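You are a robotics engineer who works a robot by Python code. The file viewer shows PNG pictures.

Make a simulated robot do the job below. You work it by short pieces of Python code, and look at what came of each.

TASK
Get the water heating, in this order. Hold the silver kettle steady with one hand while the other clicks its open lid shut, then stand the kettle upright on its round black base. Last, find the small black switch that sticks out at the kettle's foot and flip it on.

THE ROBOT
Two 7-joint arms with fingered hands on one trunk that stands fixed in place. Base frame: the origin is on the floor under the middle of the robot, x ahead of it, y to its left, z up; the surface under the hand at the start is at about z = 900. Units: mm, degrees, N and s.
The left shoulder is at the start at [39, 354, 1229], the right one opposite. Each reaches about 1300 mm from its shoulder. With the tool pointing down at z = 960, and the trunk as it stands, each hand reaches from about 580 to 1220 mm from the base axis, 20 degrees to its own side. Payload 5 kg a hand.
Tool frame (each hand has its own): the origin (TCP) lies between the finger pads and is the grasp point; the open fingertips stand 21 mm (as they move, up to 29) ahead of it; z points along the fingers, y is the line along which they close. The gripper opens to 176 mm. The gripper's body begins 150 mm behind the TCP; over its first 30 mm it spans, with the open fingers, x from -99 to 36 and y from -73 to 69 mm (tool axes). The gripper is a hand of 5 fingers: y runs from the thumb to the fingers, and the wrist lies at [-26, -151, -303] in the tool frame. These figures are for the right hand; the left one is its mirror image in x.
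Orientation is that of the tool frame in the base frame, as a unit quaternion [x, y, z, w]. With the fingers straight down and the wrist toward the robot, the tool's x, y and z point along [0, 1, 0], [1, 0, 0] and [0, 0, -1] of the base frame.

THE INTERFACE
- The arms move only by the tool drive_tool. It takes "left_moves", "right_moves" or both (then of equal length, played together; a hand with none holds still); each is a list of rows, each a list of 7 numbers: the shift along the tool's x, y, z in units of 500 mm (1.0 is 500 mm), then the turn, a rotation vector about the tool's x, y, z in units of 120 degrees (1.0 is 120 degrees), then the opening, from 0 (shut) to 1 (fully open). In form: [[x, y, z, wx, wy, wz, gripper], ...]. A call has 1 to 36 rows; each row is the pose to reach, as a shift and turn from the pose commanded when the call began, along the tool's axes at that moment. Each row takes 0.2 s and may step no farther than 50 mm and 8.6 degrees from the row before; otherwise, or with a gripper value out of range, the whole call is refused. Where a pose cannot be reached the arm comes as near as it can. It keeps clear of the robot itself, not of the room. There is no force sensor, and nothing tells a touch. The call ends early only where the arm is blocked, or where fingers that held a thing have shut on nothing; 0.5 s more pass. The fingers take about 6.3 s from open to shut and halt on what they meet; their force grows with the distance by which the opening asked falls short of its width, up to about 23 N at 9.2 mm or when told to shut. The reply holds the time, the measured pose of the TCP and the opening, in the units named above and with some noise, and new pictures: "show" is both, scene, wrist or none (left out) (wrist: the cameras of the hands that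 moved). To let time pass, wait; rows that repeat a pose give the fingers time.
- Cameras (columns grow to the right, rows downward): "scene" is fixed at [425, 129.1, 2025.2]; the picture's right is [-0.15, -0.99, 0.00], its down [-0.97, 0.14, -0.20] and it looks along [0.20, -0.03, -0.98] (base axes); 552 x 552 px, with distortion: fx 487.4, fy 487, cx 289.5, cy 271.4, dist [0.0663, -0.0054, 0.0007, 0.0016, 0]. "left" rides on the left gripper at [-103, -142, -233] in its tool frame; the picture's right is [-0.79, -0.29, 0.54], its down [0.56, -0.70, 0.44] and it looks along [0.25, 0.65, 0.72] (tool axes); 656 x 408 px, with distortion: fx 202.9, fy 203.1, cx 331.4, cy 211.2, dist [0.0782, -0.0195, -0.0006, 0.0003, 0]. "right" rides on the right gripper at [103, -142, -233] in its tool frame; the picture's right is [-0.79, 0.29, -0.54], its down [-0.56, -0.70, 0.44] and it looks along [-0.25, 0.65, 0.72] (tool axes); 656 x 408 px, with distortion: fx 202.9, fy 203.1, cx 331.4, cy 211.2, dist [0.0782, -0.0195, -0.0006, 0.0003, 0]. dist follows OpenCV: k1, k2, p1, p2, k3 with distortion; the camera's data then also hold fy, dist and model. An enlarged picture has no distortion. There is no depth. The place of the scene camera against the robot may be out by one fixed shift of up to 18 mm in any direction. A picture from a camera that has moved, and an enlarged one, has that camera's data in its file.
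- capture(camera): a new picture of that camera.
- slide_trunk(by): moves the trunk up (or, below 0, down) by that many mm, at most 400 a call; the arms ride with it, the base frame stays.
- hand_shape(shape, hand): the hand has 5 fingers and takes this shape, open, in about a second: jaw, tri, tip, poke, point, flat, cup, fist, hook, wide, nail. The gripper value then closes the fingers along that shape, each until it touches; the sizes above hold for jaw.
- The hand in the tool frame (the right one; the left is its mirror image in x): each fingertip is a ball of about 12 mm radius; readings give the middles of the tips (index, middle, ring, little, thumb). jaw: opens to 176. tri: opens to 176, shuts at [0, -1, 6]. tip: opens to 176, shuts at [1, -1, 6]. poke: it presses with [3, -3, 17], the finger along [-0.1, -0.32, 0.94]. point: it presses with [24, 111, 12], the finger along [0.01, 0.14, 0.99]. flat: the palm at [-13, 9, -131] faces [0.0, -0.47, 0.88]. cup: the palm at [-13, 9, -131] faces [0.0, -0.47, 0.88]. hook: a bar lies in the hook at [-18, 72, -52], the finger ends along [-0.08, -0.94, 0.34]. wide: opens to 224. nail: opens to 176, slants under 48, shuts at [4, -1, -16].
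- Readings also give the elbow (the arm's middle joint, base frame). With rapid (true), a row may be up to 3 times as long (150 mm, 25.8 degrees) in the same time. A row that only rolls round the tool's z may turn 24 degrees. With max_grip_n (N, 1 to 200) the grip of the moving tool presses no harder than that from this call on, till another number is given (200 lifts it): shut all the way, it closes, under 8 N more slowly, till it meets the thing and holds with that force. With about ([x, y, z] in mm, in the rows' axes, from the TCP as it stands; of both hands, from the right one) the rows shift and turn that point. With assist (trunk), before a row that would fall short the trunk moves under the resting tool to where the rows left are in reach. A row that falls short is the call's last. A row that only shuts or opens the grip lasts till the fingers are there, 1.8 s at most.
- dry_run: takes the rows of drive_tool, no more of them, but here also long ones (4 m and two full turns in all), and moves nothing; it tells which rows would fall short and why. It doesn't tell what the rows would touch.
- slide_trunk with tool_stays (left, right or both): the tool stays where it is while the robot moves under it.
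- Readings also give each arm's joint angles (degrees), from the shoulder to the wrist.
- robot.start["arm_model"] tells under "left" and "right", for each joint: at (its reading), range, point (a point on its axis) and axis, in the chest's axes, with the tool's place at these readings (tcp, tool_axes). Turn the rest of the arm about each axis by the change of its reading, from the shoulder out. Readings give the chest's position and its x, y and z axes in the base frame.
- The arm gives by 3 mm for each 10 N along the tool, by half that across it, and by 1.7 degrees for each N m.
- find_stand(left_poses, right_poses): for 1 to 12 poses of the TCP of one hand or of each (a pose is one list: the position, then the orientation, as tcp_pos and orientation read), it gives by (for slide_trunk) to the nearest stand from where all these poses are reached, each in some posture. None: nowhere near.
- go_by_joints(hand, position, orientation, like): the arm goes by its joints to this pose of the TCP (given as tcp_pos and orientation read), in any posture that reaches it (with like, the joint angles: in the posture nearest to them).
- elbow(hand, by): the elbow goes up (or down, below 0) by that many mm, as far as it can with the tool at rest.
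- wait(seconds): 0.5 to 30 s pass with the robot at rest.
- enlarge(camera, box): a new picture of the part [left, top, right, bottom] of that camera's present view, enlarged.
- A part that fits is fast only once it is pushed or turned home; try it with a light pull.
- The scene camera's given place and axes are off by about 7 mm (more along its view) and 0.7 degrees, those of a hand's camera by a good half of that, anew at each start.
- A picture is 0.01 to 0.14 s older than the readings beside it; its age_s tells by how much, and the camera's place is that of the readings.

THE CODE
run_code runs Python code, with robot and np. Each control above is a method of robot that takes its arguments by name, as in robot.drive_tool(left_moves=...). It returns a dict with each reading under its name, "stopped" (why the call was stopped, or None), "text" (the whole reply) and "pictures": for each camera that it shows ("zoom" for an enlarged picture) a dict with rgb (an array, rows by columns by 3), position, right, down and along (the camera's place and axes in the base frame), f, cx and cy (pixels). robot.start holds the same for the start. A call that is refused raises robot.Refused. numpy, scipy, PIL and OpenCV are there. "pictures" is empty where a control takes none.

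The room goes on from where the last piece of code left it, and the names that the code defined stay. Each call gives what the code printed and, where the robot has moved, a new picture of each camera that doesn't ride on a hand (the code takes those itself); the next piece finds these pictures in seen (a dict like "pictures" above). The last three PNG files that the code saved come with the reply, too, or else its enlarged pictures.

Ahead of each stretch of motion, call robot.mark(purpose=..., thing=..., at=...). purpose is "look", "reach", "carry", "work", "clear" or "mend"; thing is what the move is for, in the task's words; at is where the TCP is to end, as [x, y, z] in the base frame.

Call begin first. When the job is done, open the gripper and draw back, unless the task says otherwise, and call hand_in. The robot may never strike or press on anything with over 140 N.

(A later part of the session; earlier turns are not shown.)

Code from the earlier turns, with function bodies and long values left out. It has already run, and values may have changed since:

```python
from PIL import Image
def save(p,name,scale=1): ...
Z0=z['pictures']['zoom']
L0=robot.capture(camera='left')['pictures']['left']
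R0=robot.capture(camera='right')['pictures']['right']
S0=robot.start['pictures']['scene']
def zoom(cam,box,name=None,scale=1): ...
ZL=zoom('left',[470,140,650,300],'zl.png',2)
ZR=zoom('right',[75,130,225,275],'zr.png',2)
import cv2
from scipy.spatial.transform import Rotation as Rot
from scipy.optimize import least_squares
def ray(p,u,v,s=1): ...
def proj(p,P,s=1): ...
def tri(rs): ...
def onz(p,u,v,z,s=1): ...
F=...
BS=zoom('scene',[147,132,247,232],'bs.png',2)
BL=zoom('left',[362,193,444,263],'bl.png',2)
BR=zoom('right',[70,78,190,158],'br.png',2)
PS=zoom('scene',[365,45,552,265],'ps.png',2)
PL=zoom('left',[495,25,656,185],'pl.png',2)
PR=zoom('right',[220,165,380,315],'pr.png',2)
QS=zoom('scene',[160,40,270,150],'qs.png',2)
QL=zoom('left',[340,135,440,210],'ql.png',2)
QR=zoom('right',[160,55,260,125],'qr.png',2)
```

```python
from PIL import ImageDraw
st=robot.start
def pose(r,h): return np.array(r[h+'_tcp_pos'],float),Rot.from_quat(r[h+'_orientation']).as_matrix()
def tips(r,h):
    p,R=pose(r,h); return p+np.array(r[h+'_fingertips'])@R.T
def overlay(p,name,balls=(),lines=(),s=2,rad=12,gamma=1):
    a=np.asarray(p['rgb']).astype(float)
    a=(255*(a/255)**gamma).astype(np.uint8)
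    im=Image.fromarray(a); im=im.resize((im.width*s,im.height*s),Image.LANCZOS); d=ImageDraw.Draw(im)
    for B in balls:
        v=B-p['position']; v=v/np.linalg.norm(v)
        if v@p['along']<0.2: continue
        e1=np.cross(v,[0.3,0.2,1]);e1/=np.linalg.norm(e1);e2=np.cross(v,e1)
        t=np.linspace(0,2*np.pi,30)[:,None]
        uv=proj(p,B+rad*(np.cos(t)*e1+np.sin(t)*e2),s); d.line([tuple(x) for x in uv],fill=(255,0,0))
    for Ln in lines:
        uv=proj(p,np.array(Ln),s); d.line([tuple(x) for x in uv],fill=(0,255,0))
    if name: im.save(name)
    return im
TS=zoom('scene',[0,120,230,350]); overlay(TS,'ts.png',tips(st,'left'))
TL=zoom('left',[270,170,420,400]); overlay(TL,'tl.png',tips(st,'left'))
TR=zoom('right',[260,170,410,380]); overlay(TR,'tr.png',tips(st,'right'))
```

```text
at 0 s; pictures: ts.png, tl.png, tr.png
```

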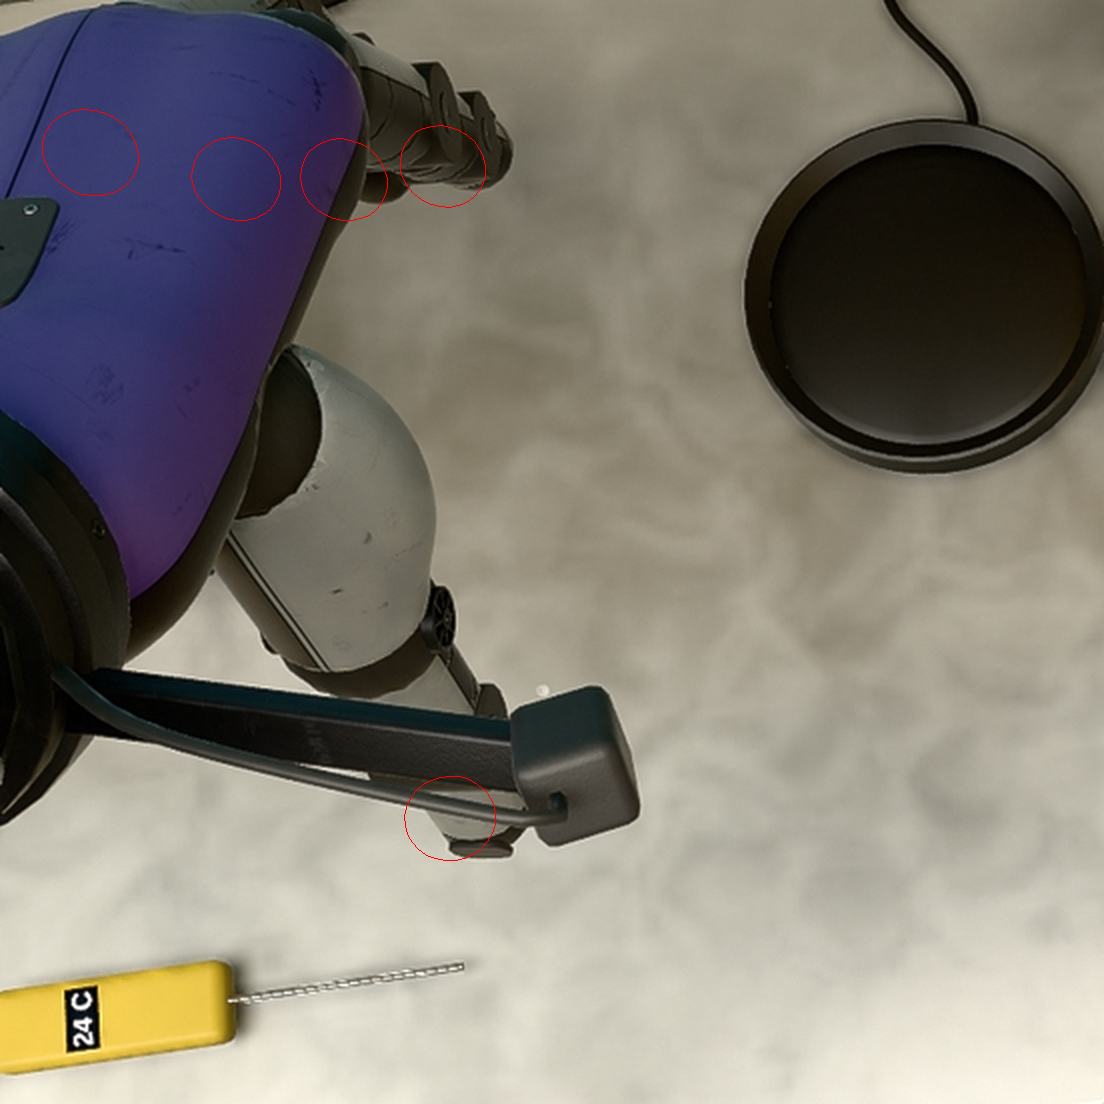

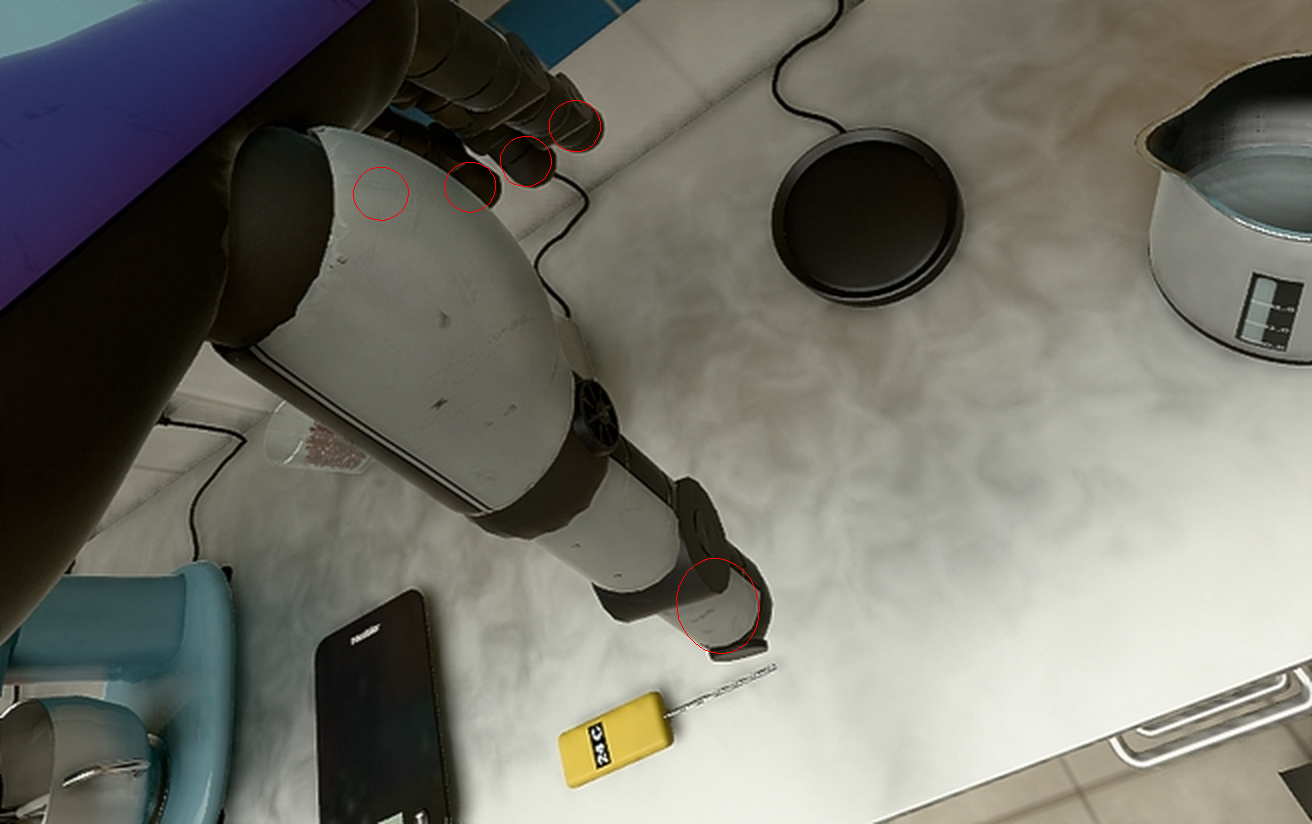

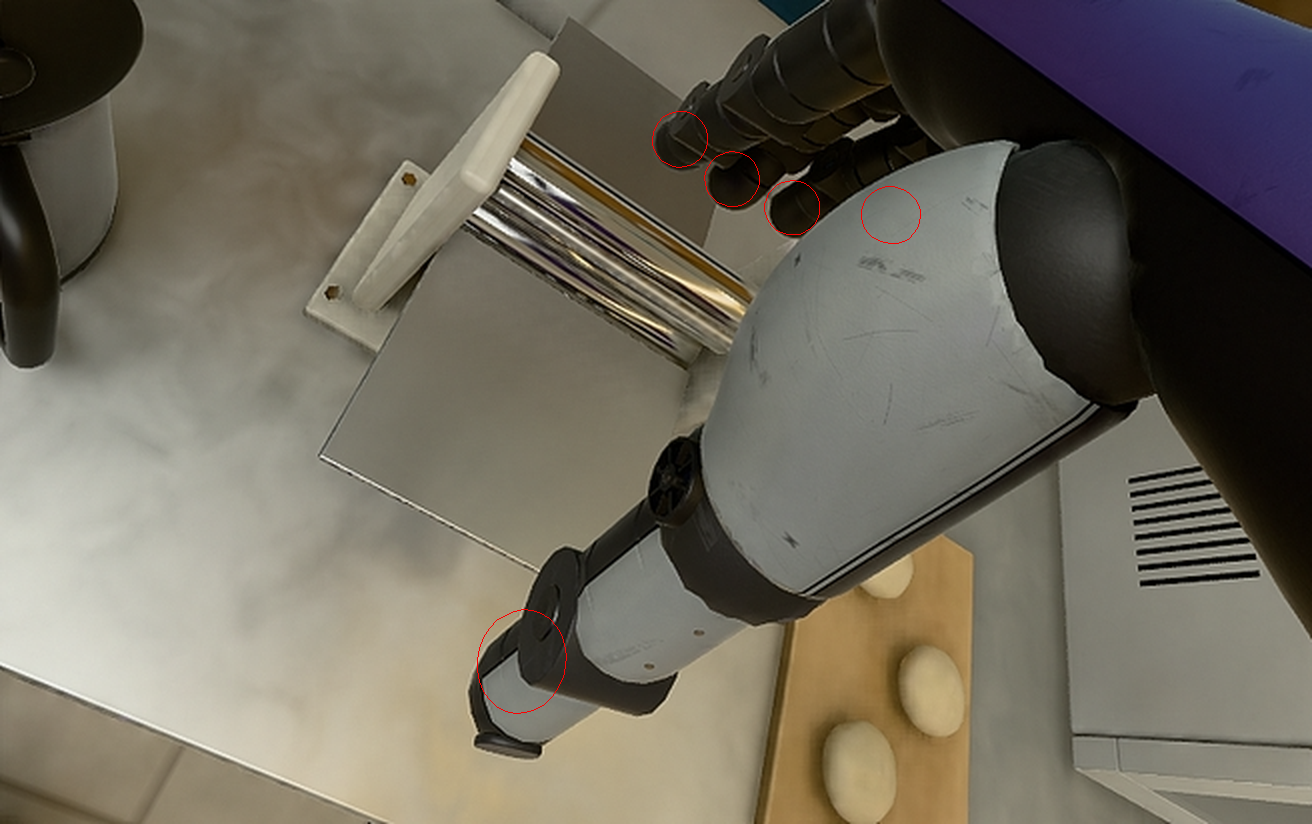

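```python
obs={k:[('s',Z0,v[0]),('l',ZL,v[1]),('r',ZR,v[2])] for k,v in F.items() if k not in('knob','spout')}
obs.update({'b1':[('s',PS,(194,586)),('l',PL,(636,624)),('r',PR,(505,273))],'b2':[('s',PS,(241,824)),('l',PL,(873,751)),('r',PR,(399,431))],
't1':[('s',PS,(233,116)),('l',PL,(429,331)),('r',PR,(726,51))],'t2':[('s',PS,(669,58)),('l',PL,(800,69))],'t3':[('s',PS,(456,1035)),('r',PR,(383,654))],
'p1':[('s',QS,(746,181)),('l',QL,(670,181)),('r',QR,(944,442))],'th':[('s',TS,(464,967)),('l',TL,(776,666))]})
tl_,tr_=tips(st,'left'),tips(st,'right')
known=[('s',TS,(472,148),tl_[0]),('s',TS,(372,163),tl_[1]),('s',PS,(717,516),tr_[0]),('l',TL,(578,127),tl_[0]),('l',TL,(529,163),tl_[1]),('l',TL,(475,186),tl_[2]),('r',TR,(679,143),tr_[0]),('r',TR,(732,183),tr_[1]),('r',TR,(794,211),tr_[2])]
def corr(p,c):
    M=np.stack([p['right'],p['down'],p['along']],1); q=dict(p)
    q['position']=np.array(p['position'])+M@c[:3]; M2=M@Rot.from_rotvec(np.radians(c[3:])).as_matrix()
    q['right'],q['down'],q['along']=M2.T; return q
names=list(obs); X0=np.array([tri([ray(p,*uv,2) for _,p,uv in obs[k]])[0] for k in names])
sig={'s':[9,9,11,.5,.5,.5],'l':[2.5,2.5,3,.3,.3,.3],'r':[2.5,2.5,3,.3,.3,.3]}
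wall=[('s',QS,(0,591)),('s',QS,(1100,442)),('l',QL,(152,822)),('l',QL,(1308,16)),('r',QR,(2,139)),('r',QR,(938,822)),('s',PS,(2,139)),('l',PL,(945,3))]
def rr(p,uv,X):
    o,d=ray(p,*uv,2); return np.cross(X-o,d)
def res(x):
    C={'s':x[:6],'l':x[6:12],'r':x[12:18]}; w=x[18:21]; X=x[21:].reshape(-1,3); r=[]
    for k in C: r+=list(C[k]/sig[k])
    for k,P in zip(names,X):
        for c,p,uv in obs[k]: r+=list(rr(corr(p,C[c]),uv,P)/0.6)
    for c,p,uv,P in known: r+=list(rr(corr(p,C[c]),uv,P)/1.3)
    for c,p,uv in wall:
        P=onz(corr(p,C[c]),*uv,w[2],2); r.append((P[0]-w[0]-w[1]*P[1])/1.0)
    return np.array(r)
sol=least_squares(res,np.r_[np.zeros(18),1080,0,900,X0.ravel()])
x=sol.x; CC={'scene':x[:6],'left':x[6:12],'right':x[12:18]}; print(CC,x[18:21],sol.cost)
for k,P in zip(names,x[21:].reshape(-1,3)): print(k,P)
cov=np.linalg.inv(sol.jac.T@sol.jac); print(np.sqrt(np.diag(cov))[:24])
```

```text
{'scene': array([-8.13,  4.91, -3.58, -0.12,  0.09,  0.08]), 'left': array([-2.16,  0.29, -5.16,  0.06,  0.12,  0.06]), 'right': array([ 0.04, -0.82,  6.18,  0.08,  0.12, -0.09])} [1131.09   -0.    896.53] 9.934727693290917
sw_ol [566.17  88.89 921.16]
sw_or [563.04  64.15 921.75]
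sw_il [594.42  84.73 922.2 ]
sw_ir [590.83  60.38 922.71]
st_l [612.34  75.12 921.78]
st_r [610.69  64.43 921.66]
b1 [ 869.87 -164.13  920.78]
b2 [ 749.33 -163.75  921.07]
t1 [1058.16 -201.09 1006.29]
t2 [1056.86 -404.36 1007.97]
t3 [ 612.62 -201.33 1040.23]
p1 [1129.19  158.62 1021.96]
th [593.44 557.06 884.32]
[3.3  3.18 1.61 0.22 0.19 0.11 1.37 1.24 1.9  0.17 0.18 0.1  1.33 1.34 1.93 0.2  0.18 0.12 6.45 0.   7.42 1.84 1.03 4.21]
at 0 s; pictures: none, as the robot has not moved
```

```python
def res2(x): return np.r_[res(x),(x[20]-900)/1.5,x[19]/0.001]
sol=least_squares(res2,x); x=sol.x; CC={'scene':x[:6],'left':x[6:12],'right':x[12:18]}; print(CC,x[18:21],sol.cost)
PT=dict(zip(names,x[21:].reshape(-1,3)));print(PT)
cs=lambda p:corr(p,CC['scene']); cl=lambda p:corr(p,CC['left']); cr=lambda p:corr(p,CC['right'])
def blob(p,thr=95):
    g=cv2.cvtColor(np.asarray(p['rgb']).astype(np.uint8),cv2.COLOR_RGB2GRAY)
    m=(g<thr).astype(np.uint8); c,_=cv2.findContours(m,cv2.RETR_EXTERNAL,cv2.CHAIN_APPROX_NONE); m[:]=0; cv2.drawContours(m,[max(c,key=cv2.contourArea)],-1,1,-1)
    m=cv2.morphologyEx(m,cv2.MORPH_OPEN,cv2.getStructuringElement(cv2.MORPH_ELLIPSE,(41,41)))
    c,_=cv2.findContours(m,cv2.RETR_EXTERNAL,cv2.CHAIN_APPROX_NONE); return max(c,key=cv2.contourArea)[::12,0]
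rs=[]
for p in (cs(BS),cl(BL),cr(BR)):
    rs+=[ray(p,*uv) for uv in blob(p) if not (p['rgb'] is BR['rgb'] and uv[1]>310)]
O=np.array([r[0] for r in rs]);D=np.array([r[1] for r in rs])
def fb(v):
    zz=np.linspace(v[4],v[3],12)[:,None]; t=(zz-O[:,2])/D[:,2]
    return np.hypot(O[:,0]+t*D[:,0]-v[0],O[:,1]+t*D[:,1]-v[1]).min(0)-v[2]
s=least_squares(fb,[880,300,90,925,900],loss='soft_l1',f_scale=0.5); print('base',s.x,np.median(abs(s.fun))); BASE=s.x
def circ(obsl,x0,z=None):
    def f(v):
        zz=v[3] if z is None else z
        return [np.hypot(*(onz(p,*uv,zz,2)[:2]-v[:2]))-v[2] for p,l in obsl for uv in l]+[1e-6*(v[3]-x0[3])]
    s=least_squares(f,x0,loss='soft_l1'); return s.x,np.std(s.fun)
print('base inner',circ([(cs(BS),[(187,560),(560,202),(915,540),(550,891),(300,290),(810,290)]),(cl(BL),[(386,430),(670,176),(905,390),(620,654)]),(cr(BR),[(244,360),(520,195),(1032,480),(800,249)])],[880,300,80,915]))
foot=[(cs(Z0),[(153,595),(162,670),(200,752),(260,822),(330,868),(400,892),(520,897),(600,872),(670,824),(720,765)]),(cl(ZL),[(331,500),(345,560),(400,620),(480,660),(560,673),(630,665),(700,633),(740,590)]),(cr(ZR),[(440,540),(470,600),(540,650),(600,668),(670,675),(830,628),(870,585),(900,520)])]
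print('foot',circ(foot,[690,60,77,900]),circ(foot,[690,60,77,900],900))
rim=[(cs(Z0),[(490,122),(600,145),(680,200),(725,258),(225,470),(290,570),(380,632),(480,653),(570,641)]),(cl(ZL),[(570,220),(680,236),(760,284),(780,410),(700,478),(590,495),(480,477)])]
print('rim',circ(rim,[690,60,60,1090]))
print('water',circ([(cs(Z0),[(232,398),(300,325),(380,288),(470,276),(570,293),(670,358)]),(cl(ZL),[(392,392),(440,365),(520,355),(600,365),(680,398),(735,440)])],[690,60,60,1000]))
```

```text
{'scene': array([-8.43,  4.43, -3.38, -0.15,  0.1 ,  0.11]), 'left': array([-2.14,  0.48, -5.68,  0.1 ,  0.13,  0.08]), 'right': array([ 0.11, -0.65,  5.57,  0.12,  0.09, -0.05])} [1128.36   -0.    899.86] 10.11460495876996
{'sw_ol': array([565.78,  89.16, 922.76]), 'sw_or': array([562.65,  64.45, 923.31]), 'sw_il': array([593.98,  84.99, 923.83]), 'sw_ir': array([590.38,  60.68, 924.31]), 'st_l': array([611.86,  75.39, 923.43]), 'st_r': array([610.21,  64.71, 923.3 ]), 'b1': array([ 868.63, -163.45,  922.78]), 'b2': array([ 748.42, -163.08,  922.87]), 't1': array([1056.39, -200.39, 1008.2 ]), 't2': array([1054.92, -403.13, 1009.94]), 't3': array([ 612.14, -200.75, 1041.23]), 'p1': array([1127.28,  158.44, 1024.11]), 'th': array([593.64, 557.56, 883.18])}
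base [890.38 289.48  91.22 924.51 908.93] 0.38881631624590796
base inner (array([891.31, 290.88,  79.21, 918.26]), np.float64(0.7284367937827335))
foot (array([688.09,  59.18,  79.48, 908.62]), np.float64(0.4132417198609497)) (array([688.96,  59.15,  78.91, 900.  ]), np.float64(0.9682576889920533))
rim (array([ 688.84,   60.06,   59.73, 1094.81]), np.float64(0.4441242878274905))
water (array([686.63,  59.37,  74.1 , 947.33]), np.float64(0.9425941531561137))
at 0 s; pictures: none, as the robot has not moved
```

```python
K=np.array([688.5,59.6,0])
for k in('knob','spout'): 
    P,e=tri([ray(p,*uv,2) for p,uv in zip((cs(Z0),cl(ZL),cr(ZR)),F[k])]); print(k,P,e,np.degrees(np.arctan2(*(P-K)[1::-1])),np.hypot(*(P-K)[:2]))
for k,v in {'lidL':[(618,512),(846,310),(478,196)],'lidR':[(812,166),(803,88),(874,177)]}.items():
    P,e=tri([ray(p,*uv,2) for p,uv in zip((cs(Z0),cl(ZL),cr(ZR)),v)]); print(k,P,e); PT[k]=P
d=PT['lidR']-PT['lidL']; print(np.degrees(np.arctan2(d[1],d[0])))
ang=np.radians(-127); U=np.array([np.cos(ang),np.sin(ang),0]); EZ=np.array([0,0,1.]); V=np.cross(EZ,U)
def rect(p,name,u0=-110,u1=170,z0=880,z1=1230,s=3,off=0):
    uu,zz=np.meshgrid(np.arange(u0,u1,1/s),np.arange(z1,z0,-1/s))
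    P=K+off*V+uu.reshape(-1,1)*U+zz.reshape(-1,1)*EZ
    uv=proj(p,P).astype(np.float32).reshape(*uu.shape,2)
    a=cv2.remap(np.asarray(p['rgb']).astype(np.uint8),uv[...,0],uv[...,1],cv2.INTER_CUBIC)
    a=(255*(a/255.)**0.7).astype(np.uint8)
    im=Image.fromarray(a);d=ImageDraw.Draw(im)
    for u in range(-100,u1,20): d.line([((u-u0)*s,0),((u-u0)*s,im.height)],fill=(0,200,0)); d.text(((u-u0)*s+2,2),str(u),fill=(255,0,0))
    for z in range(900,z1,20): d.line([(0,(z1-z)*s),(im.width,(z1-z)*s)],fill=(0,200,0)); d.text((2,(z1-z)*s+2),str(z),fill=(255,0,0))
    im.save(name)
rect(cl(ZL),'a.png');rect(cs(Z0),'b.png')
```

```text
knob [ 640.56   -1.01 1178.11] [1.0, 1.2, 0.3] -128.3411084616278 77.28019502779627
spout [ 737.2   123.95 1096.9 ] [0.2, 0.4, 0.4] 52.87948009563492 80.70174445856036
lidL [ 628.63   49.14 1200.74] [1.6, 1.2, 0.5]
lidR [ 692.36   -0.08 1199.02] [0.8, 2.9, 2.2]
-37.679652690979154
at 0 s; pictures: a.png, b.png
```

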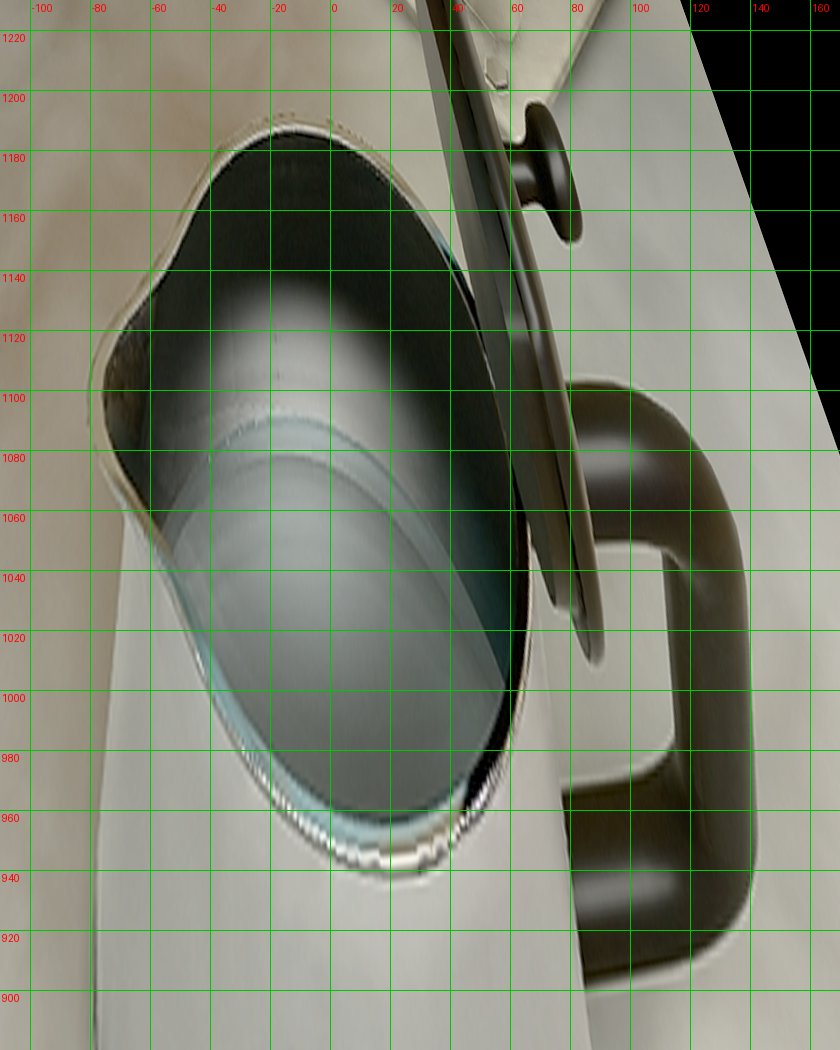

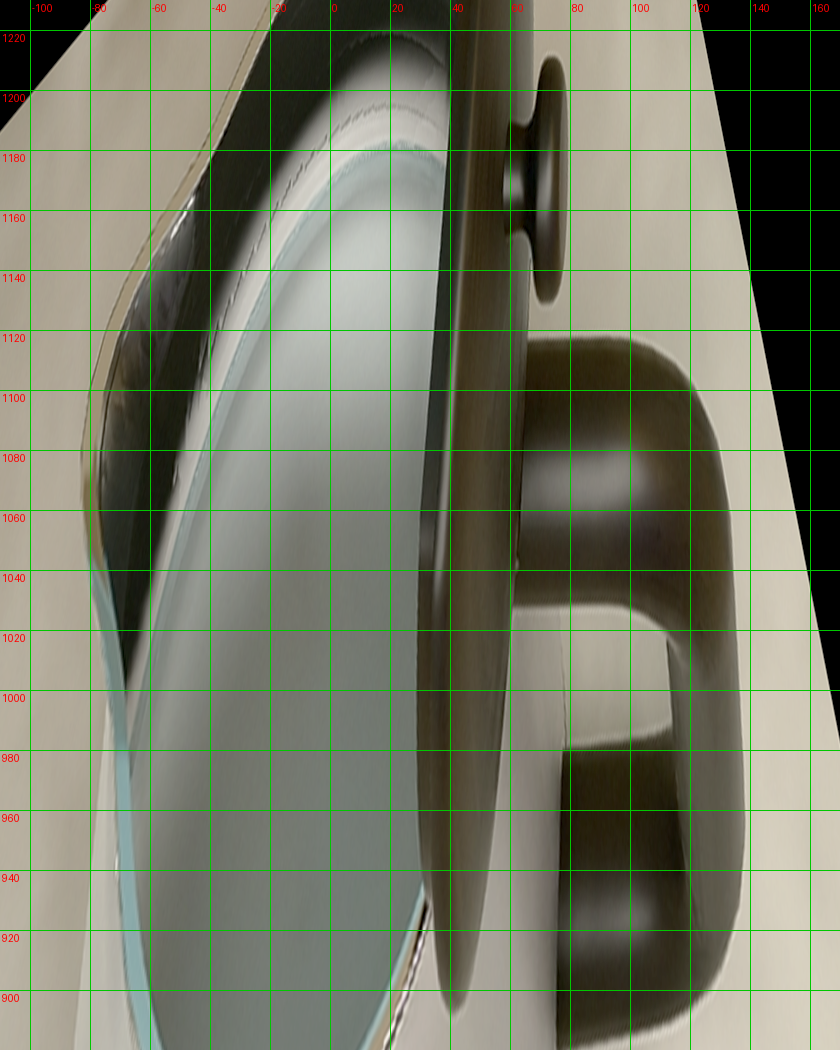

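```python
def line_y(l):
    A=[];b=[]
    for p,uv,s in l:
        o,d=ray(p,*uv,s); n=np.array([d[2],-d[0]]);n/=np.linalg.norm(n);A.append(n);b.append(n@o[[0,2]])
    return np.linalg.lstsq(np.array(A),np.array(b),rcond=None)[0]
print('cabinet edge',line_y([(cs(S0),(0,78),1),(cs(S0),(550,5),1),(cl(L0),(530,293),2),(cl(L0),(843,0),2),(cr(R0),(750,0),2),(cr(R0),(1085,366),2)]))
print('counter edge',line_y([(cs(S0),(0,386),1),(cs(S0),(550,305),1),(cl(L0),(785,815),2),(cl(L0),(1310,622),2),(cr(R0),(0,555),2),(cr(R0),(650,803),2)]))
print('pasta top',tri([ray(cs(PS),400,628,2),ray(cl(PL),1118,352,2),ray(cr(PR),588,272,2)]))
print('rack',tri([ray(cl(L0),836,186,2),ray(cr(R0),500,90,2)]),tri([ray(cl(L0),908,110,2),ray(cr(R0),557,103,2)]))
CMD={h:pose(st,h) for h in('left','right')}; GR={'left':1.0,'right':1.0}
def Rz(a): return Rot.from_euler('z',a,degrees=True).as_matrix()
def rows_for(h,poses,g=None):
    p0,R0_=CMD[h]; out=[]
    gs=[GR[h]]*len(poses) if g is None else (list(g) if np.ndim(g) else [g]*len(poses))
    for (p,R),gg in zip(poses,gs):
        out.append([float(v) for v in np.r_[R0_.T@(p-p0)/500,np.degrees(Rot.from_matrix(R0_.T@R).as_rotvec())/120,gg]])
    return out
def slerp(Ra,Rb,t): return Ra@Rot.from_rotvec(Rot.from_matrix(Ra.T@Rb).as_rotvec()*t).as_matrix()
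def ease(t): t=np.clip(t,0,1); return t*t*(3-2*t)
def bez(P,t):
    P=[np.array(p,float) for p in P]
    while len(P)>1: P=[a*(1-t)+b*t for a,b in zip(P,P[1:])]
    return P[0]
def path(start,pts,R,n,rot=(0,1)):
    return [(bez([start[0]]+list(pts),ease(t)),slerp(start[1],R,ease((t-rot[0])/(rot[1]-rot[0])))) for t in np.arange(1,n+1)/n]
def chk(h,poses):
    a=[CMD[h]]+list(poses)
    return max(np.linalg.norm(q[0]-p[0]) for p,q in zip(a,a[1:])),max(np.degrees(Rot.from_matrix(p[1].T@q[1]).magnitude()) for p,q in zip(a,a[1:]))
def rep(r,hs=('left','right')):
    print('t',r['clock'],'stopped',r['stopped'],'chest',r['chest position'])
    for h in hs:
        p,R=pose(r,h); print(h,p,'err',p-CMD[h][0],'rot',np.degrees(Rot.from_matrix(R@CMD[h][1].T).as_rotvec()),'open',r[h+'_opening'],'\n  q',r[h+'_joint angles'],'elbow',r[h+'_elbow'],'\n  tips',r[h+'_fingertips'])
def go(left=None,right=None,gl=None,gr=None,dry=False,**kw):
    global last
    a={}
    if left: a['left_moves']=rows_for('left',left,gl)
    if right: a['right_moves']=rows_for('right',right,gr)
    if dry:
        print([chk(h,p) for h,p in(('left',left),('right',right)) if p]); r=robot.dry_run(**a); print(r['text']); return r
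    r=robot.drive_tool(**a,**kw); last=r
    for h,p in(('left',left),('right',right)):
        if p:
            CMD[h]=p[-1] if not r['stopped'] else pose(r,h); GR[h]=a[h+'_moves'][-1][6]
    rep(r,[h for h,p in(('left',left),('right',right)) if p]); 
    if r['stopped']: print(r['text'])
    return r
def Rleft(head,pitch):
    z=np.array([np.cos(np.radians(head))*np.cos(np.radians(pitch)),np.sin(np.radians(head))*np.cos(np.radians(pitch)),-np.sin(np.radians(pitch))])
    y=np.cross(EZ,z);y/=np.linalg.norm(y); return np.stack([np.cross(y,z),y,z],1)
def Rpoke(head,pitch):
    z=np.array([np.cos(np.radians(head))*np.cos(np.radians(pitch)),np.sin(np.radians(head))*np.cos(np.radians(pitch)),-np.sin(np.radians(pitch))])
    xx=np.cross(EZ,z);xx/=np.linalg.norm(xx); return np.stack([xx,np.cross(z,xx),z],1)
RG=Rleft(-88,10); print(RG)
hz=RG[:,2]*[1,1,0];hz/=np.linalg.norm(hz)
PG=K+[0,0,1035]+12*hz
PRE=PG-150*RG[:,2]
pl=path(CMD['left'],[[660,340,1130],PRE],RG,20,rot=(0,0.95))
go(left=pl+path((PRE,RG),[PG],RG,8),dry=True)
RP0=Rpoke(45,35)
pr=path(CMD['right'],[K+130*U+[0,0,1210]],RP0,20)
go(right=pr,dry=True)
```

```text
cabinet edge [ 808.9  1488.47]
counter edge [482.82 894.4 ]
pasta top (array([ 755.31, -181.88, 1133.44]), [1.0, 0.1, 0.8])
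rack (array([ 970.6 ,   80.64, 1272.01]), [1.8, 1.8]) (array([ 938.92,   14.64, 1315.09]), [0.8, 0.8])
[[-0.01  1.    0.03]
 [ 0.17  0.03 -0.98]
 [-0.98 -0.   -0.17]]
[(np.float64(27.817133090913345), np.float64(6.3178470469611))]
every row is in reach
left fingertips at the last pose, as now bent (base frame): [[787.0, 43.0, 1045.0], [787.0, 48.0, 1015.0], [787.0, 60.0, 988.0], [783.0, 96.0, 967.0], [586.0, 41.0, 1034.0]]
[(np.float64(16.272420627470222), np.float64(5.23835990868895))]
right hand would fall short: row 13, 14, 15, 16, 17, 18, 19, 20 (row 13: joint 4 at its end (1 is at the shoulder); short by 7.0 mm and 2.0 degrees; the last pose is in reach with the trunk moved by 100.0 mm; with assist the robot looks for a place from which the rows are in reach)
right fingertips at the last pose, as now bent (base frame): [[644.0, 8.0, 1289.0], [666.0, -13.0, 1289.0], [683.0, -37.0, 1293.0], [682.0, -76.0, 1309.0], [569.0, -83.0, 1125.0]]
at 0 s; pictures: scene
```

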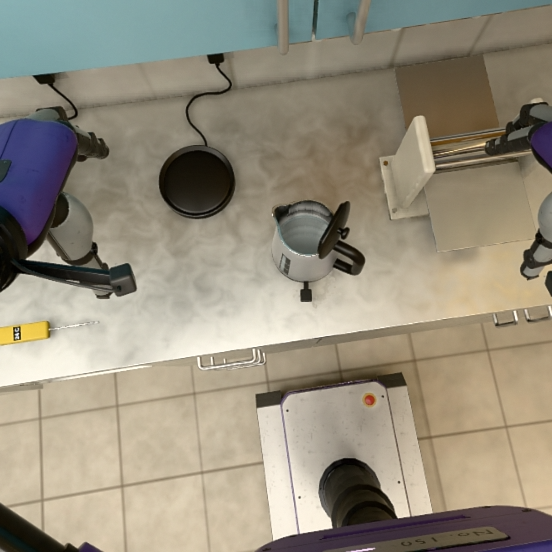

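```python
BC=np.array([891.,290.3,0])
for head,pitch in((55,45),(60,45),(60,50)):
    RP0=Rpoke(head,pitch); RP1=Rpoke(head,60)
    pr=path(CMD['right'],[K+130*U+[0,0,1200]],RP0,14)
    pr+=path(pr[-1],[K+20*U+[0,0,1220],K+[0,0,1135]],RP1,8)
    print(head,pitch);go(right=pr,dry=True)
pl=path(CMD['left'],[[660,340,1130],PRE],RG,16,rot=(0,0.95)); pl+=path(pl[-1],[PG],RG,4)
PB=PG-K+BC+[0,0,15]
pl+=path(pl[-1],[PG+[0,0,80],PB+[0,0,80],PB],RG,12); go(left=pl,dry=True)
SW=BC+[-110,15,940]
for head,pitch in((10,55),(30,55),(50,55)):
    pr=path(CMD['right'],[SW+[0,0,200],SW],Rpoke(head,pitch),20); print(head,pitch); go(right=pr,dry=True)
```

```text
55 45
[(np.float64(28.463284957686042), np.float64(7.459939602953371))]
every row is in reach
right fingertips at the last pose, as now bent (base frame): [[728.0, 140.0, 1181.0], [753.0, 123.0, 1180.0], [775.0, 104.0, 1186.0], [787.0, 74.0, 1213.0], [637.0, -10.0, 1082.0]]
60 45
[(np.float64(28.463284957686042), np.float64(7.863646490172714))]
every row is in reach
right fingertips at the last pose, as now bent (base frame): [[721.0, 143.0, 1181.0], [747.0, 129.0, 1180.0], [771.0, 112.0, 1186.0], [785.0, 82.0, 1213.0], [644.0, -14.0, 1082.0]]
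60 50
[(np.float64(28.463284957686042), np.float64(7.58109838817168))]
every row is in reach
right fingertips at the last pose, as now bent (base frame): [[721.0, 143.0, 1181.0], [747.0, 129.0, 1180.0], [771.0, 112.0, 1186.0], [785.0, 82.0, 1213.0], [644.0, -14.0, 1082.0]]
[(np.float64(56.22392740347075), np.float64(7.891834703704571))]
every row is in reach
left fingertips at the last pose, as now bent (base frame): [[989.0, 274.0, 1061.0], [989.0, 278.0, 1031.0], [990.0, 290.0, 1003.0], [986.0, 326.0, 982.0], [788.0, 271.0, 1050.0]]
10 55
[(np.float64(60.696063432581745), np.float64(2.7220193032847155))]
every row is in reach
right fingertips at the last pose, as now bent (base frame): [[860.0, 332.0, 994.0], [866.0, 302.0, 993.0], [868.0, 273.0, 999.0], [852.0, 243.0, 1023.0], [699.0, 292.0, 880.0]]
30 55
[(np.float64(60.696063432581745), np.float64(3.4329292642838736))]
every row is in reach
right fingertips at the last pose, as now bent (base frame): [[847.0, 358.0, 994.0], [862.0, 333.0, 993.0], [874.0, 306.0, 999.0], [869.0, 272.0, 1024.0], [709.0, 266.0, 880.0]]
50 55
[(np.float64(60.696063432581745), np.float64(4.5262159016097705))]
every row is in reach
right fingertips at the last pose, as now bent (base frame): [[825.0, 379.0, 994.0], [848.0, 360.0, 993.0], [868.0, 339.0, 999.0], [876.0, 305.0, 1024.0], [727.0, 244.0, 880.0]]
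at 0 s; pictures: scene
```

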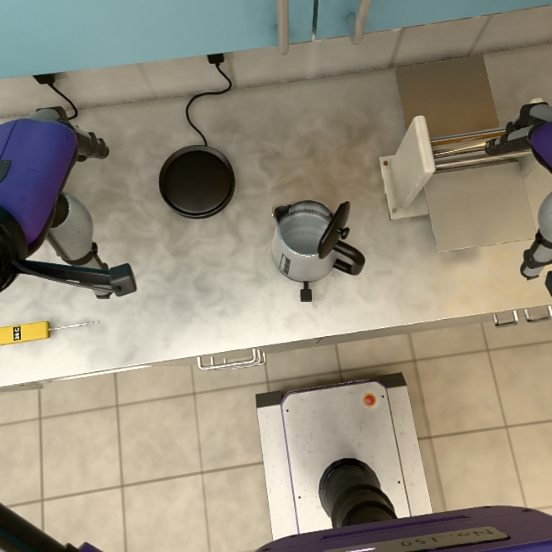

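```python
RP0=Rpoke(55,47); PSB=K+145*U+[0,0,1210]
robot.mark(purpose='reach',thing='silver kettle and its open lid',at=[float(v) for v in PRE])
r=robot.hand_shape(shape='poke',hand='right'); rep(r,['right'])
pl=path(CMD['left'],[[665,330,1130],PRE],RG,18,rot=(0,0.95))
pr=path(CMD['right'],[PSB],RP0,18)
print(chk('left',pl),chk('right',pr))
r=go(left=pl,right=pr,show='both'); r1=r
L1,R1=r['pictures']['left'],r['pictures']['right']; save(L1,'l1.png',2); save(R1,'r1.png',2)
```

```text
t 1.6 stopped None chest [36.4, -0.2, 1228.9]
right [ 617.2 -242.8 1299.4] err [-0.9 -0.2  0.1] rot [-0.16  0.16  0.08] open 0.0 
  q [108.2, 39.2, -53.8, 117.4, 81.9, -116.4, 70.3] elbow [427.5, -647.9, 1344.5] 
  tips [[2.9, 8.2, 7.4], [-16.1, -5.6, -75.3], [-44.2, -10.7, -87.8], [-66.1, -14.6, -98.7], [18.2, -1.6, -65.0]]
(np.float64(31.07404941769287), np.float64(7.018067926016339)) (np.float64(17.209858615291836), np.float64(5.721036456837344))
t 6.5 stopped None chest [36.6, -1.0, 1231.2]
left [ 681.1  196.  1061.1] err [-2.66  0.76  0.05] rot [-0.02 -0.05 -0.16] open 175.6 
  q [40.2, 70.2, -46.3, 125.6, 85.7, -10.0, 69.5] elbow [172.4, 815.8, 1086.5] 
  tips [[-10.6, 99.7, 6.6], [19.1, 99.7, 6.4], [48.2, 101.2, -0.2], [74.4, 98.3, -32.6], [0.2, -100.7, 3.3]]
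right [ 599.3  -55.9 1210.5] err [-1.94  0.3   0.5 ] rot [ 0.04 -0.09 -0.06] open 0.0 
  q [75.5, 55.1, -51.5, 140.6, 56.0, -43.0, 40.7] elbow [339.1, -747.3, 1147.7] 
  tips [[4.1, 0.6, 5.7], [-15.9, -6.0, -81.8], [-43.7, -13.1, -97.6], [-65.5, -15.1, -108.2], [10.7, -5.2, -71.4]]
at 7 s; pictures: scene, l1.png, r1.png
```

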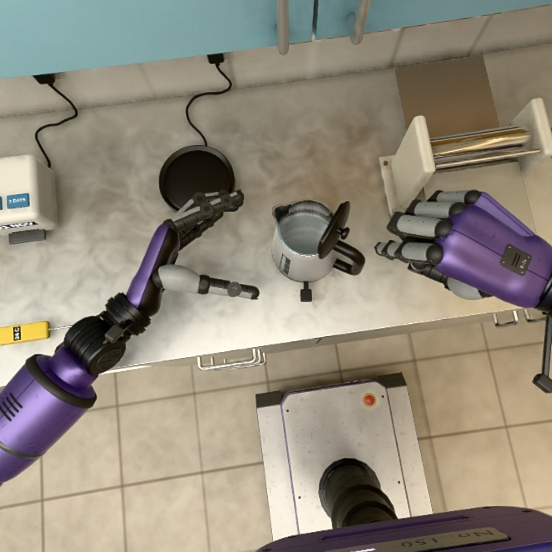

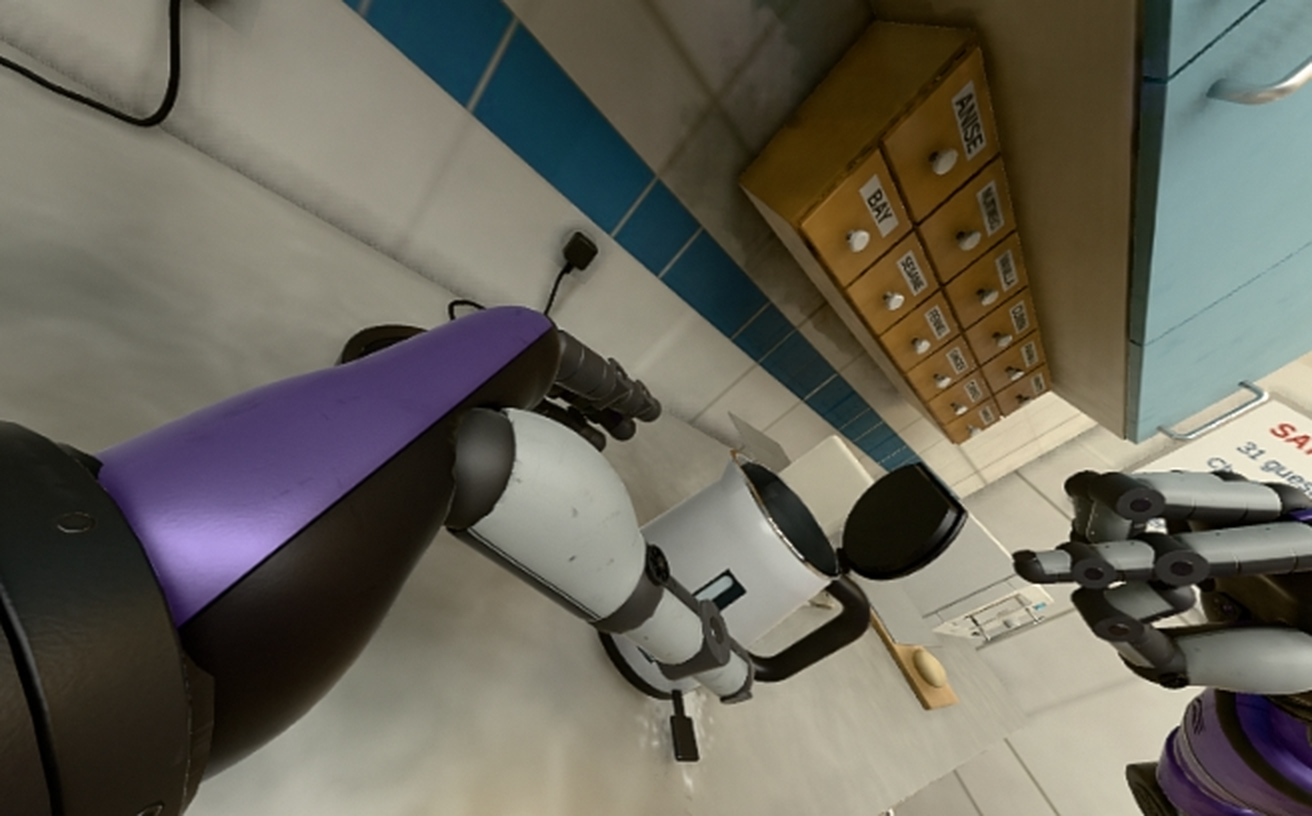

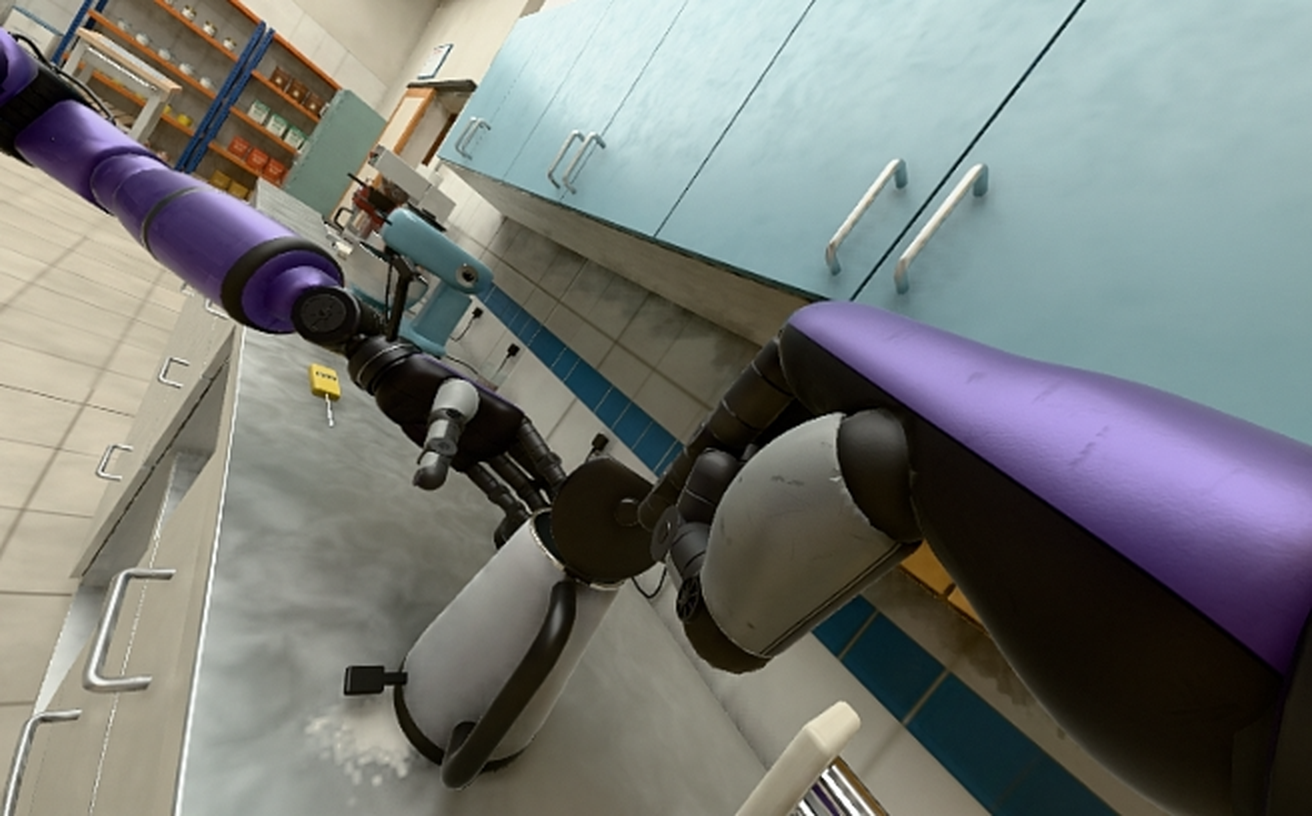

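```python
def ring(c,r,z): 
    t=np.linspace(0,2*np.pi,60); return np.stack([c[0]+r*np.cos(t),c[1]+r*np.sin(t),0*t+z],1)
mod=[ring(K,79,900),ring(K,60,1095),[PT[k] for k in('sw_ol','sw_or','sw_ir','sw_il','sw_ol')],[PT['lidL'],PT['lidR']]]
ZL1=zoom('left',[290,215,530,390]);ZR1=zoom('right',[160,215,345,400]);ZS1=zoom('scene',[200,140,420,360])
allt=np.r_[tips(r1,'left'),tips(r1,'right')[:1]]
overlay(cl(ZL1),'a.png',allt,mod,gamma=.8);overlay(cr(ZR1),'b.png',allt,mod,gamma=.8);overlay(cs(ZS1),'c.png',allt,mod,gamma=.8);
```

```text
at 7 s; pictures: a.png, b.png, c.png
```

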